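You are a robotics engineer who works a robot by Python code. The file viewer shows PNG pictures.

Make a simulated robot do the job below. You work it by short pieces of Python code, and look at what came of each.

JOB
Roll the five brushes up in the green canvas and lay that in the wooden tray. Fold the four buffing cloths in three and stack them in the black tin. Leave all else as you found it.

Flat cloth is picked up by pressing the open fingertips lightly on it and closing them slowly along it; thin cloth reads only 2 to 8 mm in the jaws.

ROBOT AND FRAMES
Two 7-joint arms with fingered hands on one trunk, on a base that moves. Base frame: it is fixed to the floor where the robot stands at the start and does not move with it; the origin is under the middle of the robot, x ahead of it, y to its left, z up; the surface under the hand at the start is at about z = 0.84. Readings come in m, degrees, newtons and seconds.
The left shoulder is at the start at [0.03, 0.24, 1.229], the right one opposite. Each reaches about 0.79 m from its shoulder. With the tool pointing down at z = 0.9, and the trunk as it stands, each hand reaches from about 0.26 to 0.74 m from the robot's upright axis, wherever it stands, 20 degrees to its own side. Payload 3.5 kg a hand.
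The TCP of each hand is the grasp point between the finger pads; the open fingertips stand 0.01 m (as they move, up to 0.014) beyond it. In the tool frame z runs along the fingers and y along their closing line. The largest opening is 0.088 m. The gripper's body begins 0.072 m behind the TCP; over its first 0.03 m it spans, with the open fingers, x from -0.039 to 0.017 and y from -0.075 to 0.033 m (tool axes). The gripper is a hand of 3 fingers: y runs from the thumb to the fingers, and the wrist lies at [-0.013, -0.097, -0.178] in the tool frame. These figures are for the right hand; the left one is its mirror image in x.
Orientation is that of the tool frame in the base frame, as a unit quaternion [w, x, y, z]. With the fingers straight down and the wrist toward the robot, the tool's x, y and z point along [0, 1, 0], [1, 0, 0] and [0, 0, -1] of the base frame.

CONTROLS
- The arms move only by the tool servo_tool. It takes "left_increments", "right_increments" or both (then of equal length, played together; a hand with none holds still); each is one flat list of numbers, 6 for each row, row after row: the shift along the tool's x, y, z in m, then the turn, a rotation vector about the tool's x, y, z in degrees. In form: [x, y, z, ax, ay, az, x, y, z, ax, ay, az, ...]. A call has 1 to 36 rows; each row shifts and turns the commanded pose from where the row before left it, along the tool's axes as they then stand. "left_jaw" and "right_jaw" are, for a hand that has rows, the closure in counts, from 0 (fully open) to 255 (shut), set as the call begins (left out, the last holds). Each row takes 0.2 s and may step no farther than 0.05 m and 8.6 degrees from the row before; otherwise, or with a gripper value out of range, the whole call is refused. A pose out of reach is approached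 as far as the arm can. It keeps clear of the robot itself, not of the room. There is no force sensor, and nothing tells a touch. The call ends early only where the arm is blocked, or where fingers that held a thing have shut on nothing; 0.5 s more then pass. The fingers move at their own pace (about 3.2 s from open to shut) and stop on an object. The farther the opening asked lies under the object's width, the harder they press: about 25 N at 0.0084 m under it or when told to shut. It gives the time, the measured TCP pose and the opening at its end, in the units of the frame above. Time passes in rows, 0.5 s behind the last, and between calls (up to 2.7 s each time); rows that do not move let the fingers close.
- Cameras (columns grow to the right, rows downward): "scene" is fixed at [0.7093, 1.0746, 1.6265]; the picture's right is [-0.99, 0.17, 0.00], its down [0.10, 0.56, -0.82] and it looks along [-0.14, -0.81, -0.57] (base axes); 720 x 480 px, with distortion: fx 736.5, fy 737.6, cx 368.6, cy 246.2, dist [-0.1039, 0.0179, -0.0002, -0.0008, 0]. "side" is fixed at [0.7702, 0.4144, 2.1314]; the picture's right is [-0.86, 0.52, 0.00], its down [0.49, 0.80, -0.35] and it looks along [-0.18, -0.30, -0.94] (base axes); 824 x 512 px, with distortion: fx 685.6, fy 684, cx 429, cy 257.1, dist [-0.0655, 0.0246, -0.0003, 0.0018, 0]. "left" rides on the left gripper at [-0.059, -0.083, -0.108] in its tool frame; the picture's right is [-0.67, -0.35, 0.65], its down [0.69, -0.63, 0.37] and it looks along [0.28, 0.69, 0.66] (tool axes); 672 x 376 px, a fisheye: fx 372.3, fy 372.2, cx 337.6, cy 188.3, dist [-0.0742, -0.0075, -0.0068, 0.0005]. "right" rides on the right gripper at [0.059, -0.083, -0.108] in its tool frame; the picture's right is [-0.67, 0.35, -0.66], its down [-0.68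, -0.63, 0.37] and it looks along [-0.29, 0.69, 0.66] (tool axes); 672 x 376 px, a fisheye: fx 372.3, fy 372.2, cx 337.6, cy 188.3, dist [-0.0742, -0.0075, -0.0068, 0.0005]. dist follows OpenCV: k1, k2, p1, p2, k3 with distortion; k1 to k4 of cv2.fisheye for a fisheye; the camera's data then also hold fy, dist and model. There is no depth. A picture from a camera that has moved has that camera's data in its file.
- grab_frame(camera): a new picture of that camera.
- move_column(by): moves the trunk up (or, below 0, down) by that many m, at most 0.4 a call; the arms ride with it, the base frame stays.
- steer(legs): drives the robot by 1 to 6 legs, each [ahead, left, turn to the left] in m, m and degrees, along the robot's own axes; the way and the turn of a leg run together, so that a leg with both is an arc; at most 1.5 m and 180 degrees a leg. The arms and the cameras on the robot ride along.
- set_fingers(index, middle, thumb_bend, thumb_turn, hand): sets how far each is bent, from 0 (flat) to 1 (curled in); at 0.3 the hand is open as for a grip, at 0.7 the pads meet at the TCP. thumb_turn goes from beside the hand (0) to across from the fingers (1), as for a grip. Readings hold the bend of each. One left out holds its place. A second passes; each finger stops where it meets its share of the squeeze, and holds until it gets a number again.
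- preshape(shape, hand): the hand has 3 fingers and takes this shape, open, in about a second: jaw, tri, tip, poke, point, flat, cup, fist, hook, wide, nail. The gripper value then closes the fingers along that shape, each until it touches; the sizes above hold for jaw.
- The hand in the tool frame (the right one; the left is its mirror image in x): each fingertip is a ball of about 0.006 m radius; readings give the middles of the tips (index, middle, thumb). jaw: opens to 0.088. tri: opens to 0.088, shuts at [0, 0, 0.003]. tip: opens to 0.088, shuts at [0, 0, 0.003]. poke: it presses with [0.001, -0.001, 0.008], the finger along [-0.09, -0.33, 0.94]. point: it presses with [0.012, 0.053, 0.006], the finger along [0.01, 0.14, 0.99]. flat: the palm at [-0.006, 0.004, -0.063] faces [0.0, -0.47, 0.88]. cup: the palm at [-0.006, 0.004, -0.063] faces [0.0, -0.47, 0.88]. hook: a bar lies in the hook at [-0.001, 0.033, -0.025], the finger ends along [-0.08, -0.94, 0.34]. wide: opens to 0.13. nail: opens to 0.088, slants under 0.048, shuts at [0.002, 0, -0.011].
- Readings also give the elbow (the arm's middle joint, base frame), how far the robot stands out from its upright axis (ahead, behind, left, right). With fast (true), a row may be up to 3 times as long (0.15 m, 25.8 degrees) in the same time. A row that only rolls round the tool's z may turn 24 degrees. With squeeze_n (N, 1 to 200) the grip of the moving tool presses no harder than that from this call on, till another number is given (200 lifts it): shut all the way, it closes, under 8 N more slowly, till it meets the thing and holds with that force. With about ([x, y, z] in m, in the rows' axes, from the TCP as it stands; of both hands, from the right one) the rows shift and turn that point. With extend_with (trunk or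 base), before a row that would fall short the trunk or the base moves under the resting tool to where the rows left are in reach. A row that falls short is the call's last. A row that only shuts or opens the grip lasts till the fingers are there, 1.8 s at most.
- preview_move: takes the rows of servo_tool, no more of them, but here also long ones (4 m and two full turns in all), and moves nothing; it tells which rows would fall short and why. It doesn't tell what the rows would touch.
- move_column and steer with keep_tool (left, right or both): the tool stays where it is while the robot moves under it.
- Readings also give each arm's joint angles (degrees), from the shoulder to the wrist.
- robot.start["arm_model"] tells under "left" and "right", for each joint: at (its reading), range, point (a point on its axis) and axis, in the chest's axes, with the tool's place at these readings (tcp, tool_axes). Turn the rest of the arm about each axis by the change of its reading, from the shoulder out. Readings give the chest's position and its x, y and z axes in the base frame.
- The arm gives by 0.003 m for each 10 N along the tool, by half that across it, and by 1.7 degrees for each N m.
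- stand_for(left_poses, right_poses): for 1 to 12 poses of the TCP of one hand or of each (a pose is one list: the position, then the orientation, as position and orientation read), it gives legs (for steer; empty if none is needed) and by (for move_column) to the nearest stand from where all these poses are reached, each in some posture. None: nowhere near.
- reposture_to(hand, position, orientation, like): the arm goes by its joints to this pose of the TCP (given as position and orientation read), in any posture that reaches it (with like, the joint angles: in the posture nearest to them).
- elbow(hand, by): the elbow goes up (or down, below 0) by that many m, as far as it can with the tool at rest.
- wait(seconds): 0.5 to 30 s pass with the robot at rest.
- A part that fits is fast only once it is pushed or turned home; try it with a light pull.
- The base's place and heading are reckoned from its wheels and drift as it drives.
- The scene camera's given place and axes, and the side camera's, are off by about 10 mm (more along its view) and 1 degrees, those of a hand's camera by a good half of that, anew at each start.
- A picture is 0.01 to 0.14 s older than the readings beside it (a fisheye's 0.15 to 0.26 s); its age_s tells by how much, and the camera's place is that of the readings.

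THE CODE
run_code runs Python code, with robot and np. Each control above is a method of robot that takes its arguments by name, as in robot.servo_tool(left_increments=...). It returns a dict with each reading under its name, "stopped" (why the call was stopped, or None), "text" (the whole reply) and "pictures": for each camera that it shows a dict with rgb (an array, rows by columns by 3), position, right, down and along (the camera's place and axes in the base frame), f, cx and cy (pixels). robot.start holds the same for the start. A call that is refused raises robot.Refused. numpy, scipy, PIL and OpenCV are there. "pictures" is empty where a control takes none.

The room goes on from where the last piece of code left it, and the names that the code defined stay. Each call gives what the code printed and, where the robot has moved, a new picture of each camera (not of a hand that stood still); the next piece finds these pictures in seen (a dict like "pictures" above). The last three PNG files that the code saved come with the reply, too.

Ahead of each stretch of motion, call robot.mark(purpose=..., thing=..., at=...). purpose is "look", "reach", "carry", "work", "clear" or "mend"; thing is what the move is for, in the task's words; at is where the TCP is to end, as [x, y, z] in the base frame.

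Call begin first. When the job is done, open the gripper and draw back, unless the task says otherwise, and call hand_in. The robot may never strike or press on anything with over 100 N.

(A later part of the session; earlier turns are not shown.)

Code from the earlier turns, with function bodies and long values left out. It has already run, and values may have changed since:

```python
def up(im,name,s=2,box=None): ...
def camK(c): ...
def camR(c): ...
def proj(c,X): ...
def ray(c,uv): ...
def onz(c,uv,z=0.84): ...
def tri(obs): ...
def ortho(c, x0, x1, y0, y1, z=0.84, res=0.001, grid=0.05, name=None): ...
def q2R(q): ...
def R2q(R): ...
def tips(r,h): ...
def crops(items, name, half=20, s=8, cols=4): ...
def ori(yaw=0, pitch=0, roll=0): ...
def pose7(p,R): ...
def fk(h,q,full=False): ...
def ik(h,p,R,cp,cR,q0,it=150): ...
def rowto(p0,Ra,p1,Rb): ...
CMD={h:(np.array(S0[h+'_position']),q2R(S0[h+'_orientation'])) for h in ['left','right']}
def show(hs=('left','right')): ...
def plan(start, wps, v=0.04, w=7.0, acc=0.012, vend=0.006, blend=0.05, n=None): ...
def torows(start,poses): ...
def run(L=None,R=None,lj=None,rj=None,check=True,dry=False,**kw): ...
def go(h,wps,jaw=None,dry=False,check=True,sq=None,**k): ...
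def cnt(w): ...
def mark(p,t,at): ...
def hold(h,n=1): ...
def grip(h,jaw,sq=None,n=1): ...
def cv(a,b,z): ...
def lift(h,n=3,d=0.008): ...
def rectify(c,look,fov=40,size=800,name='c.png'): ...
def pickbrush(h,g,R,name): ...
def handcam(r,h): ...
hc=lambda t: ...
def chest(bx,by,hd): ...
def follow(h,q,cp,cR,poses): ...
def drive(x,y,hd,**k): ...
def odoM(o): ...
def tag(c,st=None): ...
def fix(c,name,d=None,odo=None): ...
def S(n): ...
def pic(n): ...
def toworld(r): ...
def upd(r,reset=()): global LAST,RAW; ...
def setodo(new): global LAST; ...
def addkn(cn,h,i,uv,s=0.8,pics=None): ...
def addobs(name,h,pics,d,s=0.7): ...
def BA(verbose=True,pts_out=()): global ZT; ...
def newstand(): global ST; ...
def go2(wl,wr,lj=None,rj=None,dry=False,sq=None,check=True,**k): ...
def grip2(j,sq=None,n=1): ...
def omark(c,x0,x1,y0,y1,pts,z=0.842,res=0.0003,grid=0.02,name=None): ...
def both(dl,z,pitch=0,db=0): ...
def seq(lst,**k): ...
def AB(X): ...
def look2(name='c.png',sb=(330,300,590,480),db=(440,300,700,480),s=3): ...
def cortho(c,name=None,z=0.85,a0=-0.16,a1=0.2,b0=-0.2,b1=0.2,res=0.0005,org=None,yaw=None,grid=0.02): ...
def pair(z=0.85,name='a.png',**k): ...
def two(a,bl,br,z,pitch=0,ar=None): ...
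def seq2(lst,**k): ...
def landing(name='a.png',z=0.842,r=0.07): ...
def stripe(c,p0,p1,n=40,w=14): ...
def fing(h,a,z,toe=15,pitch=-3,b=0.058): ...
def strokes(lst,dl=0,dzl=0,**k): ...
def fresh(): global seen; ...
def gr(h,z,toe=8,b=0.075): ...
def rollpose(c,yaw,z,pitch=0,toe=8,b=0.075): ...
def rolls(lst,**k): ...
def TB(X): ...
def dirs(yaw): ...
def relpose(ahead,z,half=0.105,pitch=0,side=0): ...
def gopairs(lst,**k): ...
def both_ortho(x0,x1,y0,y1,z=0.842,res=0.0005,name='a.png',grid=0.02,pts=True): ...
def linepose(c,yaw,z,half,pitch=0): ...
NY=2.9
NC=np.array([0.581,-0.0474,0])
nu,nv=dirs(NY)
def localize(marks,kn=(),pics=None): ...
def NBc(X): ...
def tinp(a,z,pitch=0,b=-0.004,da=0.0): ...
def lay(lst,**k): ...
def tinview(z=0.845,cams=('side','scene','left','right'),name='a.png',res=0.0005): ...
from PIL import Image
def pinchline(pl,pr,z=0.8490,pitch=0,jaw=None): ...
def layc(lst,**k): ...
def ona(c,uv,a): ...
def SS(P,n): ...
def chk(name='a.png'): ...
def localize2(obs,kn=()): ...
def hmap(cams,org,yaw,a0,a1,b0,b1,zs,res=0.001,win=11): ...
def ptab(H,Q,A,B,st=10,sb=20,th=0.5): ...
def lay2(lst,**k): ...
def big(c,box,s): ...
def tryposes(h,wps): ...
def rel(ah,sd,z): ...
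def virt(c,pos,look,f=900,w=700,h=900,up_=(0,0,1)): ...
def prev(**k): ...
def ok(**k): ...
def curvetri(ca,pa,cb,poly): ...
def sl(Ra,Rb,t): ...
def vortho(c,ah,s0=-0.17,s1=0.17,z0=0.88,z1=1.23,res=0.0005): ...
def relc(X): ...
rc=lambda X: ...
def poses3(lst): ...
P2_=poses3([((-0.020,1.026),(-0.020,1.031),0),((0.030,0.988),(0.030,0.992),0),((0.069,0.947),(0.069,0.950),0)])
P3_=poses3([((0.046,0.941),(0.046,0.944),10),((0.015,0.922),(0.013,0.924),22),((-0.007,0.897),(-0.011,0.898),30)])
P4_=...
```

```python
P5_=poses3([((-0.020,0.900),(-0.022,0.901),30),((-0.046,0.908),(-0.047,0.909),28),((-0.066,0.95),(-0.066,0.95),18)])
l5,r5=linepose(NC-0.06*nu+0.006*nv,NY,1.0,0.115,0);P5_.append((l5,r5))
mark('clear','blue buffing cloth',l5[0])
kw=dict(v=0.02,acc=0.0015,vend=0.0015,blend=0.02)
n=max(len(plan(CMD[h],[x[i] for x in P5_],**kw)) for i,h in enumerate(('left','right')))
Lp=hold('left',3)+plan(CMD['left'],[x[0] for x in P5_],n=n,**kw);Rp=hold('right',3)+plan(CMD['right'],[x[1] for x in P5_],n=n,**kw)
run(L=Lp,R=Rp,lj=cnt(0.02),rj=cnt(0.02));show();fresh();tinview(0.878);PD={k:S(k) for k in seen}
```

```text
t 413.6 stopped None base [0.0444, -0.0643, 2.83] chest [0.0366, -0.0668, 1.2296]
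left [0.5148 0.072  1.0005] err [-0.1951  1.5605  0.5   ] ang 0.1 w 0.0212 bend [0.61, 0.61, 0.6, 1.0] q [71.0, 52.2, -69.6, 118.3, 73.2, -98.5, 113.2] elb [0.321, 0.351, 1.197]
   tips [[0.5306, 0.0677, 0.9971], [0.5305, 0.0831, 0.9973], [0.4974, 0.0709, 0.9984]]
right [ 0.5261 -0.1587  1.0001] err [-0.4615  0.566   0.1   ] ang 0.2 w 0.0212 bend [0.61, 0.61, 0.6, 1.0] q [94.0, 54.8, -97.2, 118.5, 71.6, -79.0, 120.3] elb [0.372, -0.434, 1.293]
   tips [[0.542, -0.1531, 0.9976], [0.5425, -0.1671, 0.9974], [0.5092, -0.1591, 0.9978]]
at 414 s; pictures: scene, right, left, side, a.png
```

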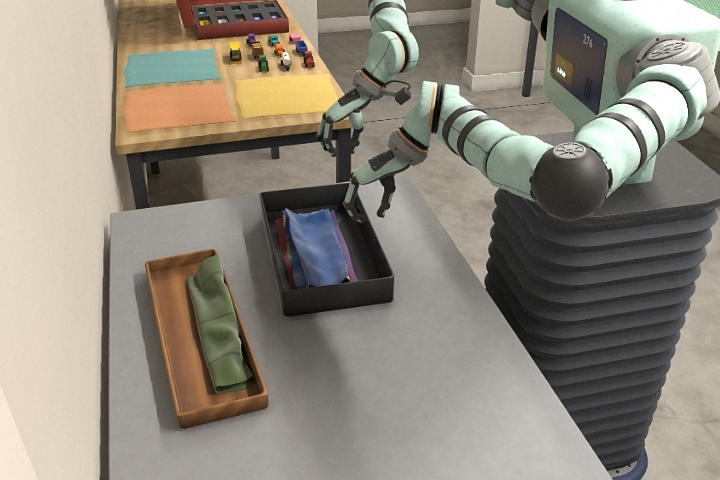

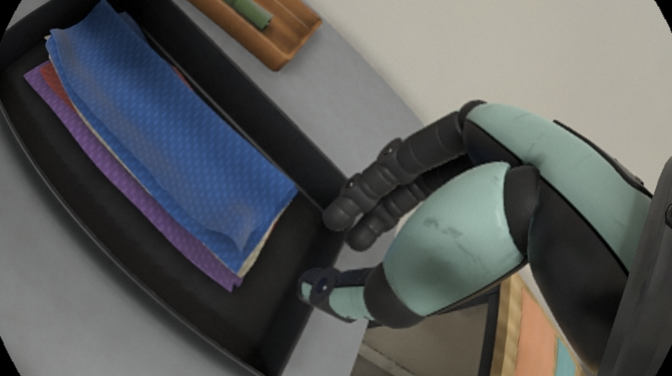

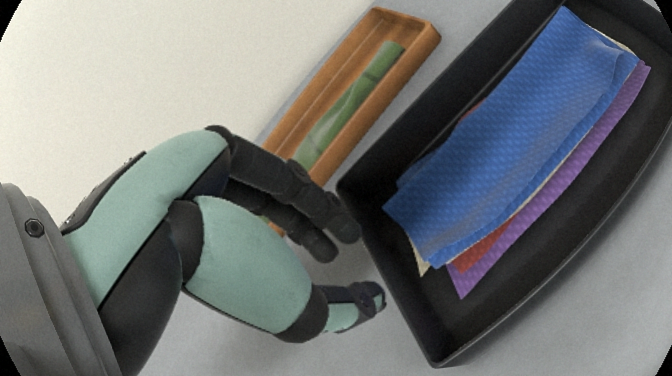

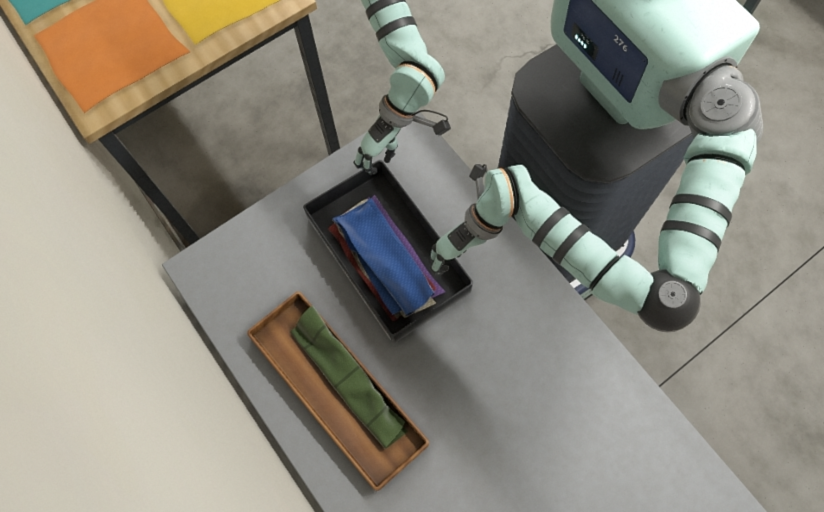

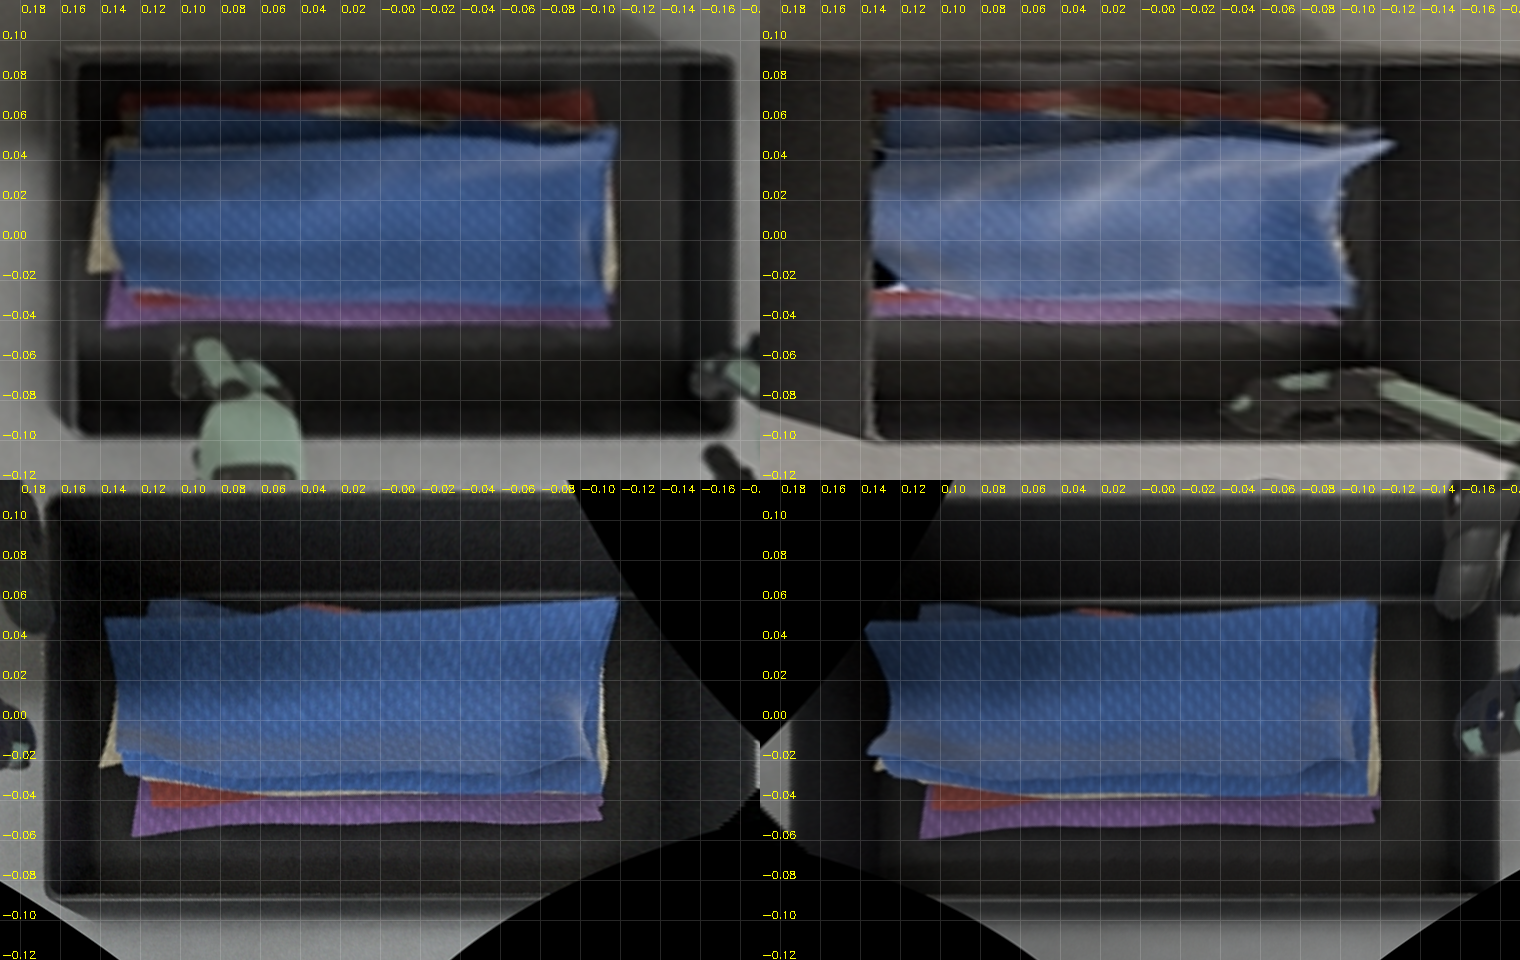

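```python
fresh()
H,Q,A,B,C=hmap([S('left'),S('right')],NC,NY,-0.04,0.06,-0.12,0.14,np.arange(0.862,0.905,0.001),win=22);ptab(H,Q,A,B)
s0=robot.start['pictures']
Image.fromarray(np.vstack([np.hstack([s0['scene']['rgb'],seen['scene']['rgb']]),np.hstack([s0['side']['rgb'][:,:720],seen['side']['rgb'][:,:720]])])).save('a.png')
look2('b.png',sb=(130,170,410,440),db=(230,150,490,500),s=3) if False else None
a=big(seen['scene'],(130,170,410,440),4);b=big(seen['side'],(230,140,490,500),3)
Image.fromarray(np.hstack([a,b])).save('b.png')
```

```text
140  120  100   80   60   40   20    0  -20  -40  -60  -80 -100
  60   27   27   19   31   30   31   32   30   30   31   32   37   41
  50   34   27   28   32   30   31   32   31   31   32   33   37   41
  40   34   29   37   36   31    .   33   32   31   32   33   37   41
  30   20   21    .   47   33    .   33   43    .    .    .   56    .
  20   19   20    .   54   24   25   25   50   22   22   22   24   24
  10   19   20   21   22   22   24   24   22   21   21   22    .   24
   0    .    .   21   45   22   23   23   22    .   48   23    .   25
 -10    .    .   26   45   19   19   19   19   62   62   25   27   25
 -20    .   24   30   32   31   19   19   19   19   24   26   27   26
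 -30    .    .   40   37   37   39   41   41   42   19   26   28   19
at 414 s; pictures: a.png, b.png
```

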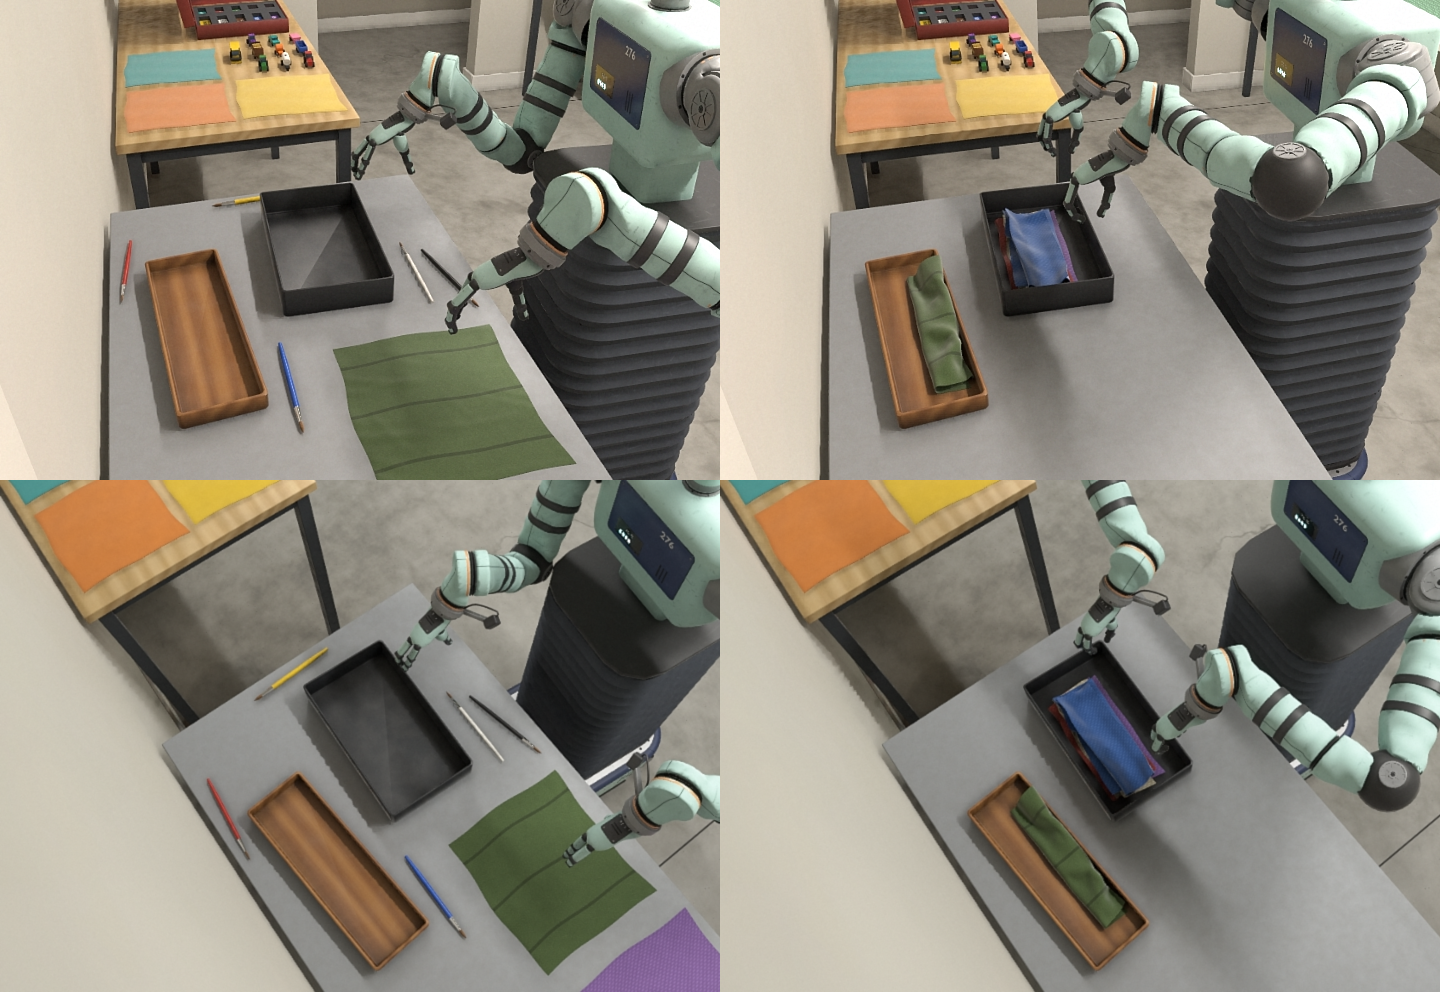

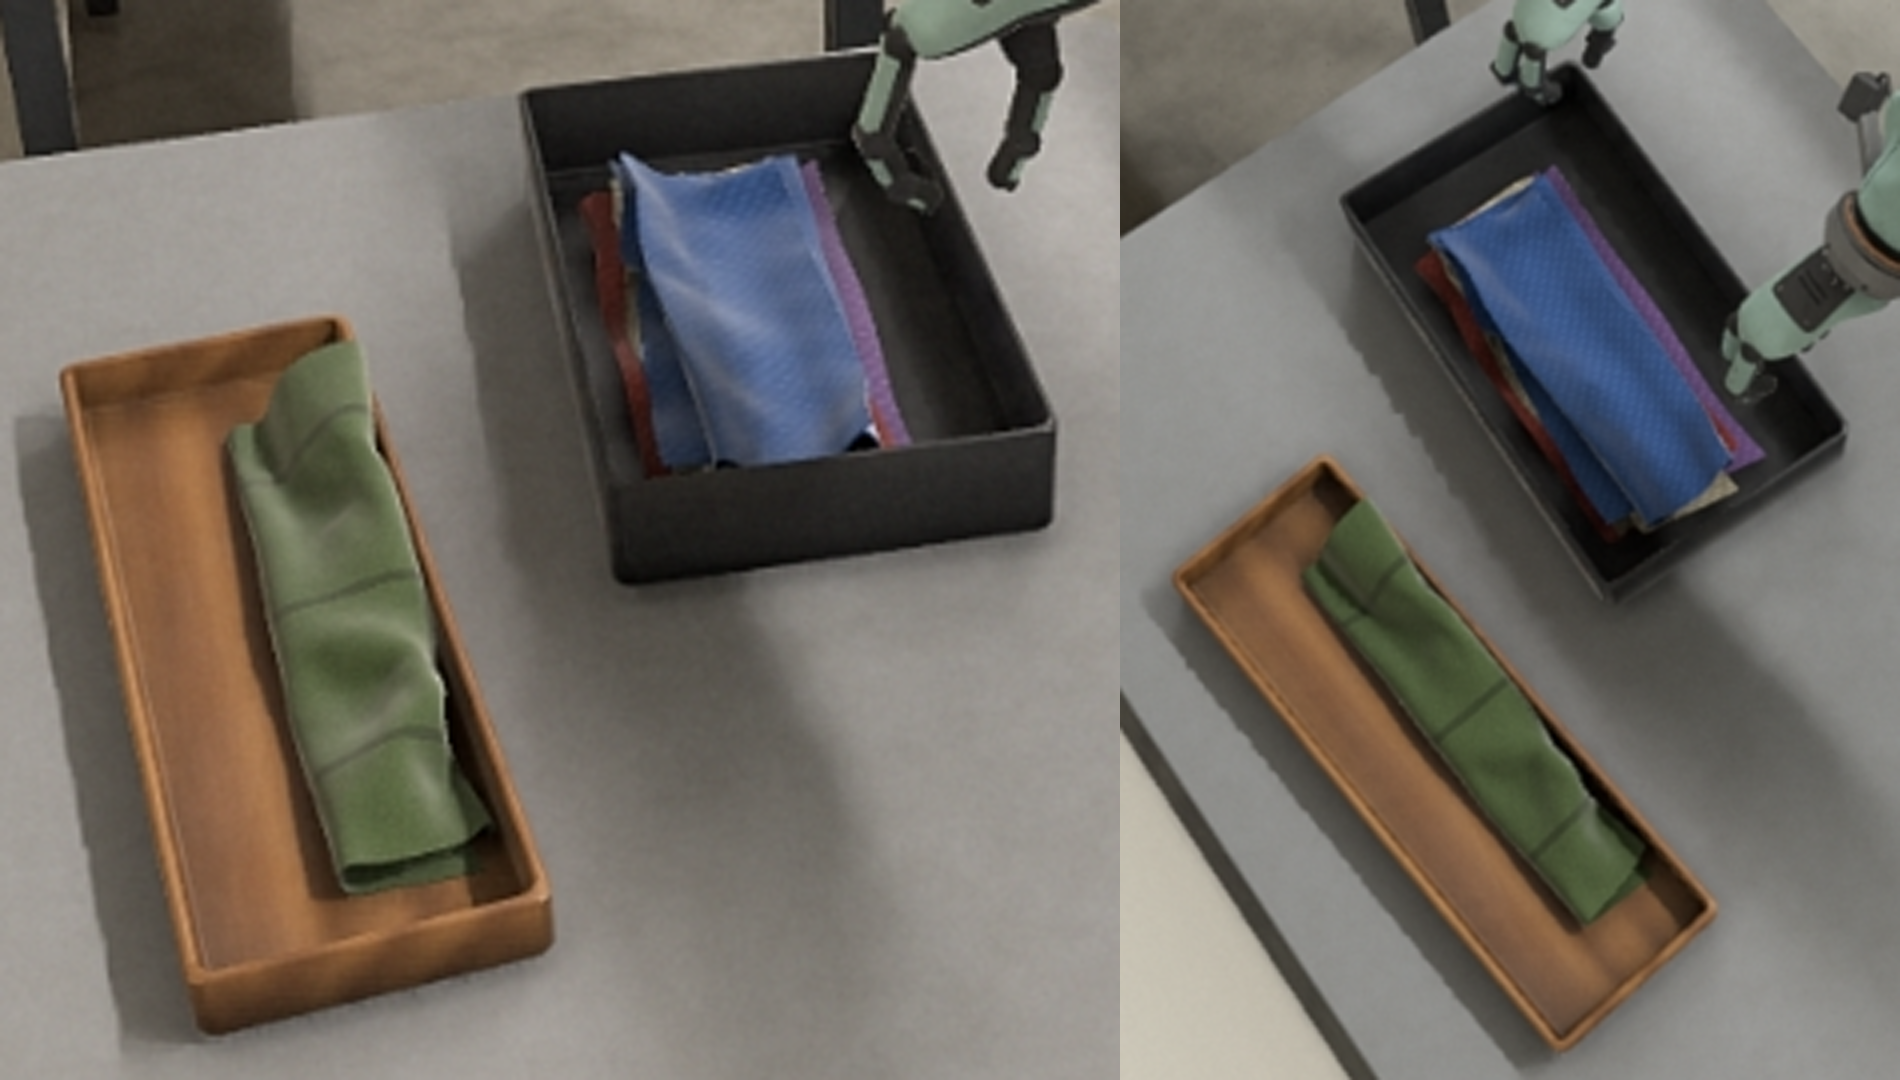

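```python
l,r=relpose(0.39,1.02,0.15)
mark('clear','buffing cloths',l[0])
gopairs([(l,r)],lj=0,rj=0,v=0.014,acc=0.002,vend=0.002);show()
```

```text
t 416.5 stopped None base [0.0444, -0.0643, 2.83] chest [0.0359, -0.0668, 1.2296]
left [0.4263 0.1061 1.02  ] err [-0.2085  1.3276  0.    ] ang 0.3 w 0.0869 bend [0.32, 0.3, 0.33, 0.97] q [69.7, 64.4, -69.6, 140.0, 77.7, -105.7, 125.4] elb [0.283, 0.397, 1.221]
   tips [[0.4737, 0.1036, 1.0171], [0.4756, 0.118, 1.0164], [0.3765, 0.104, 1.0189]]
right [ 0.4404 -0.1949  1.0196] err [-0.9003 -0.0783 -0.4   ] ang 0.3 w 0.0813 bend [0.31, 0.3, 0.36, 0.97] q [95.6, 65.2, -98.4, 140.0, 72.1, -88.5, 132.5] elb [0.342, -0.476, 1.312]
   tips [[0.4891, -0.1877, 1.0172], [0.4902, -0.2017, 1.0172], [0.3909, -0.1968, 1.0187]]
at 416 s; pictures: scene, right, left, side
```

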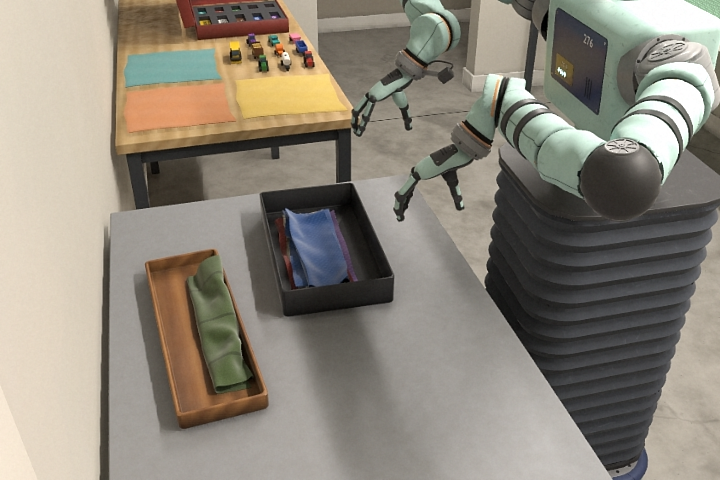

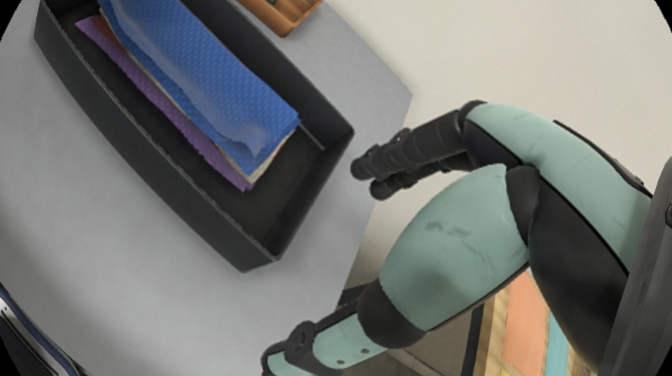

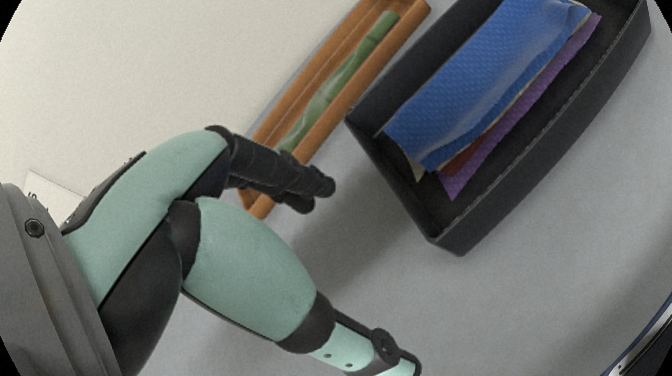

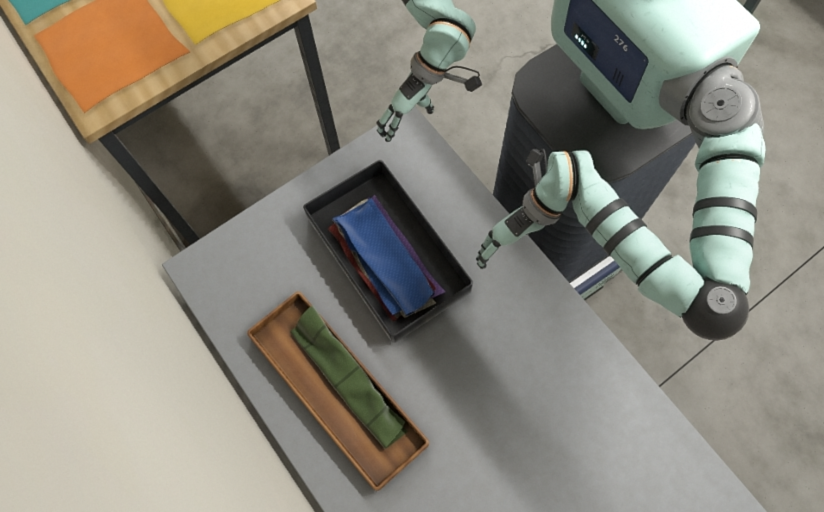

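Request:
hand_in()

```text
Handed in.
```

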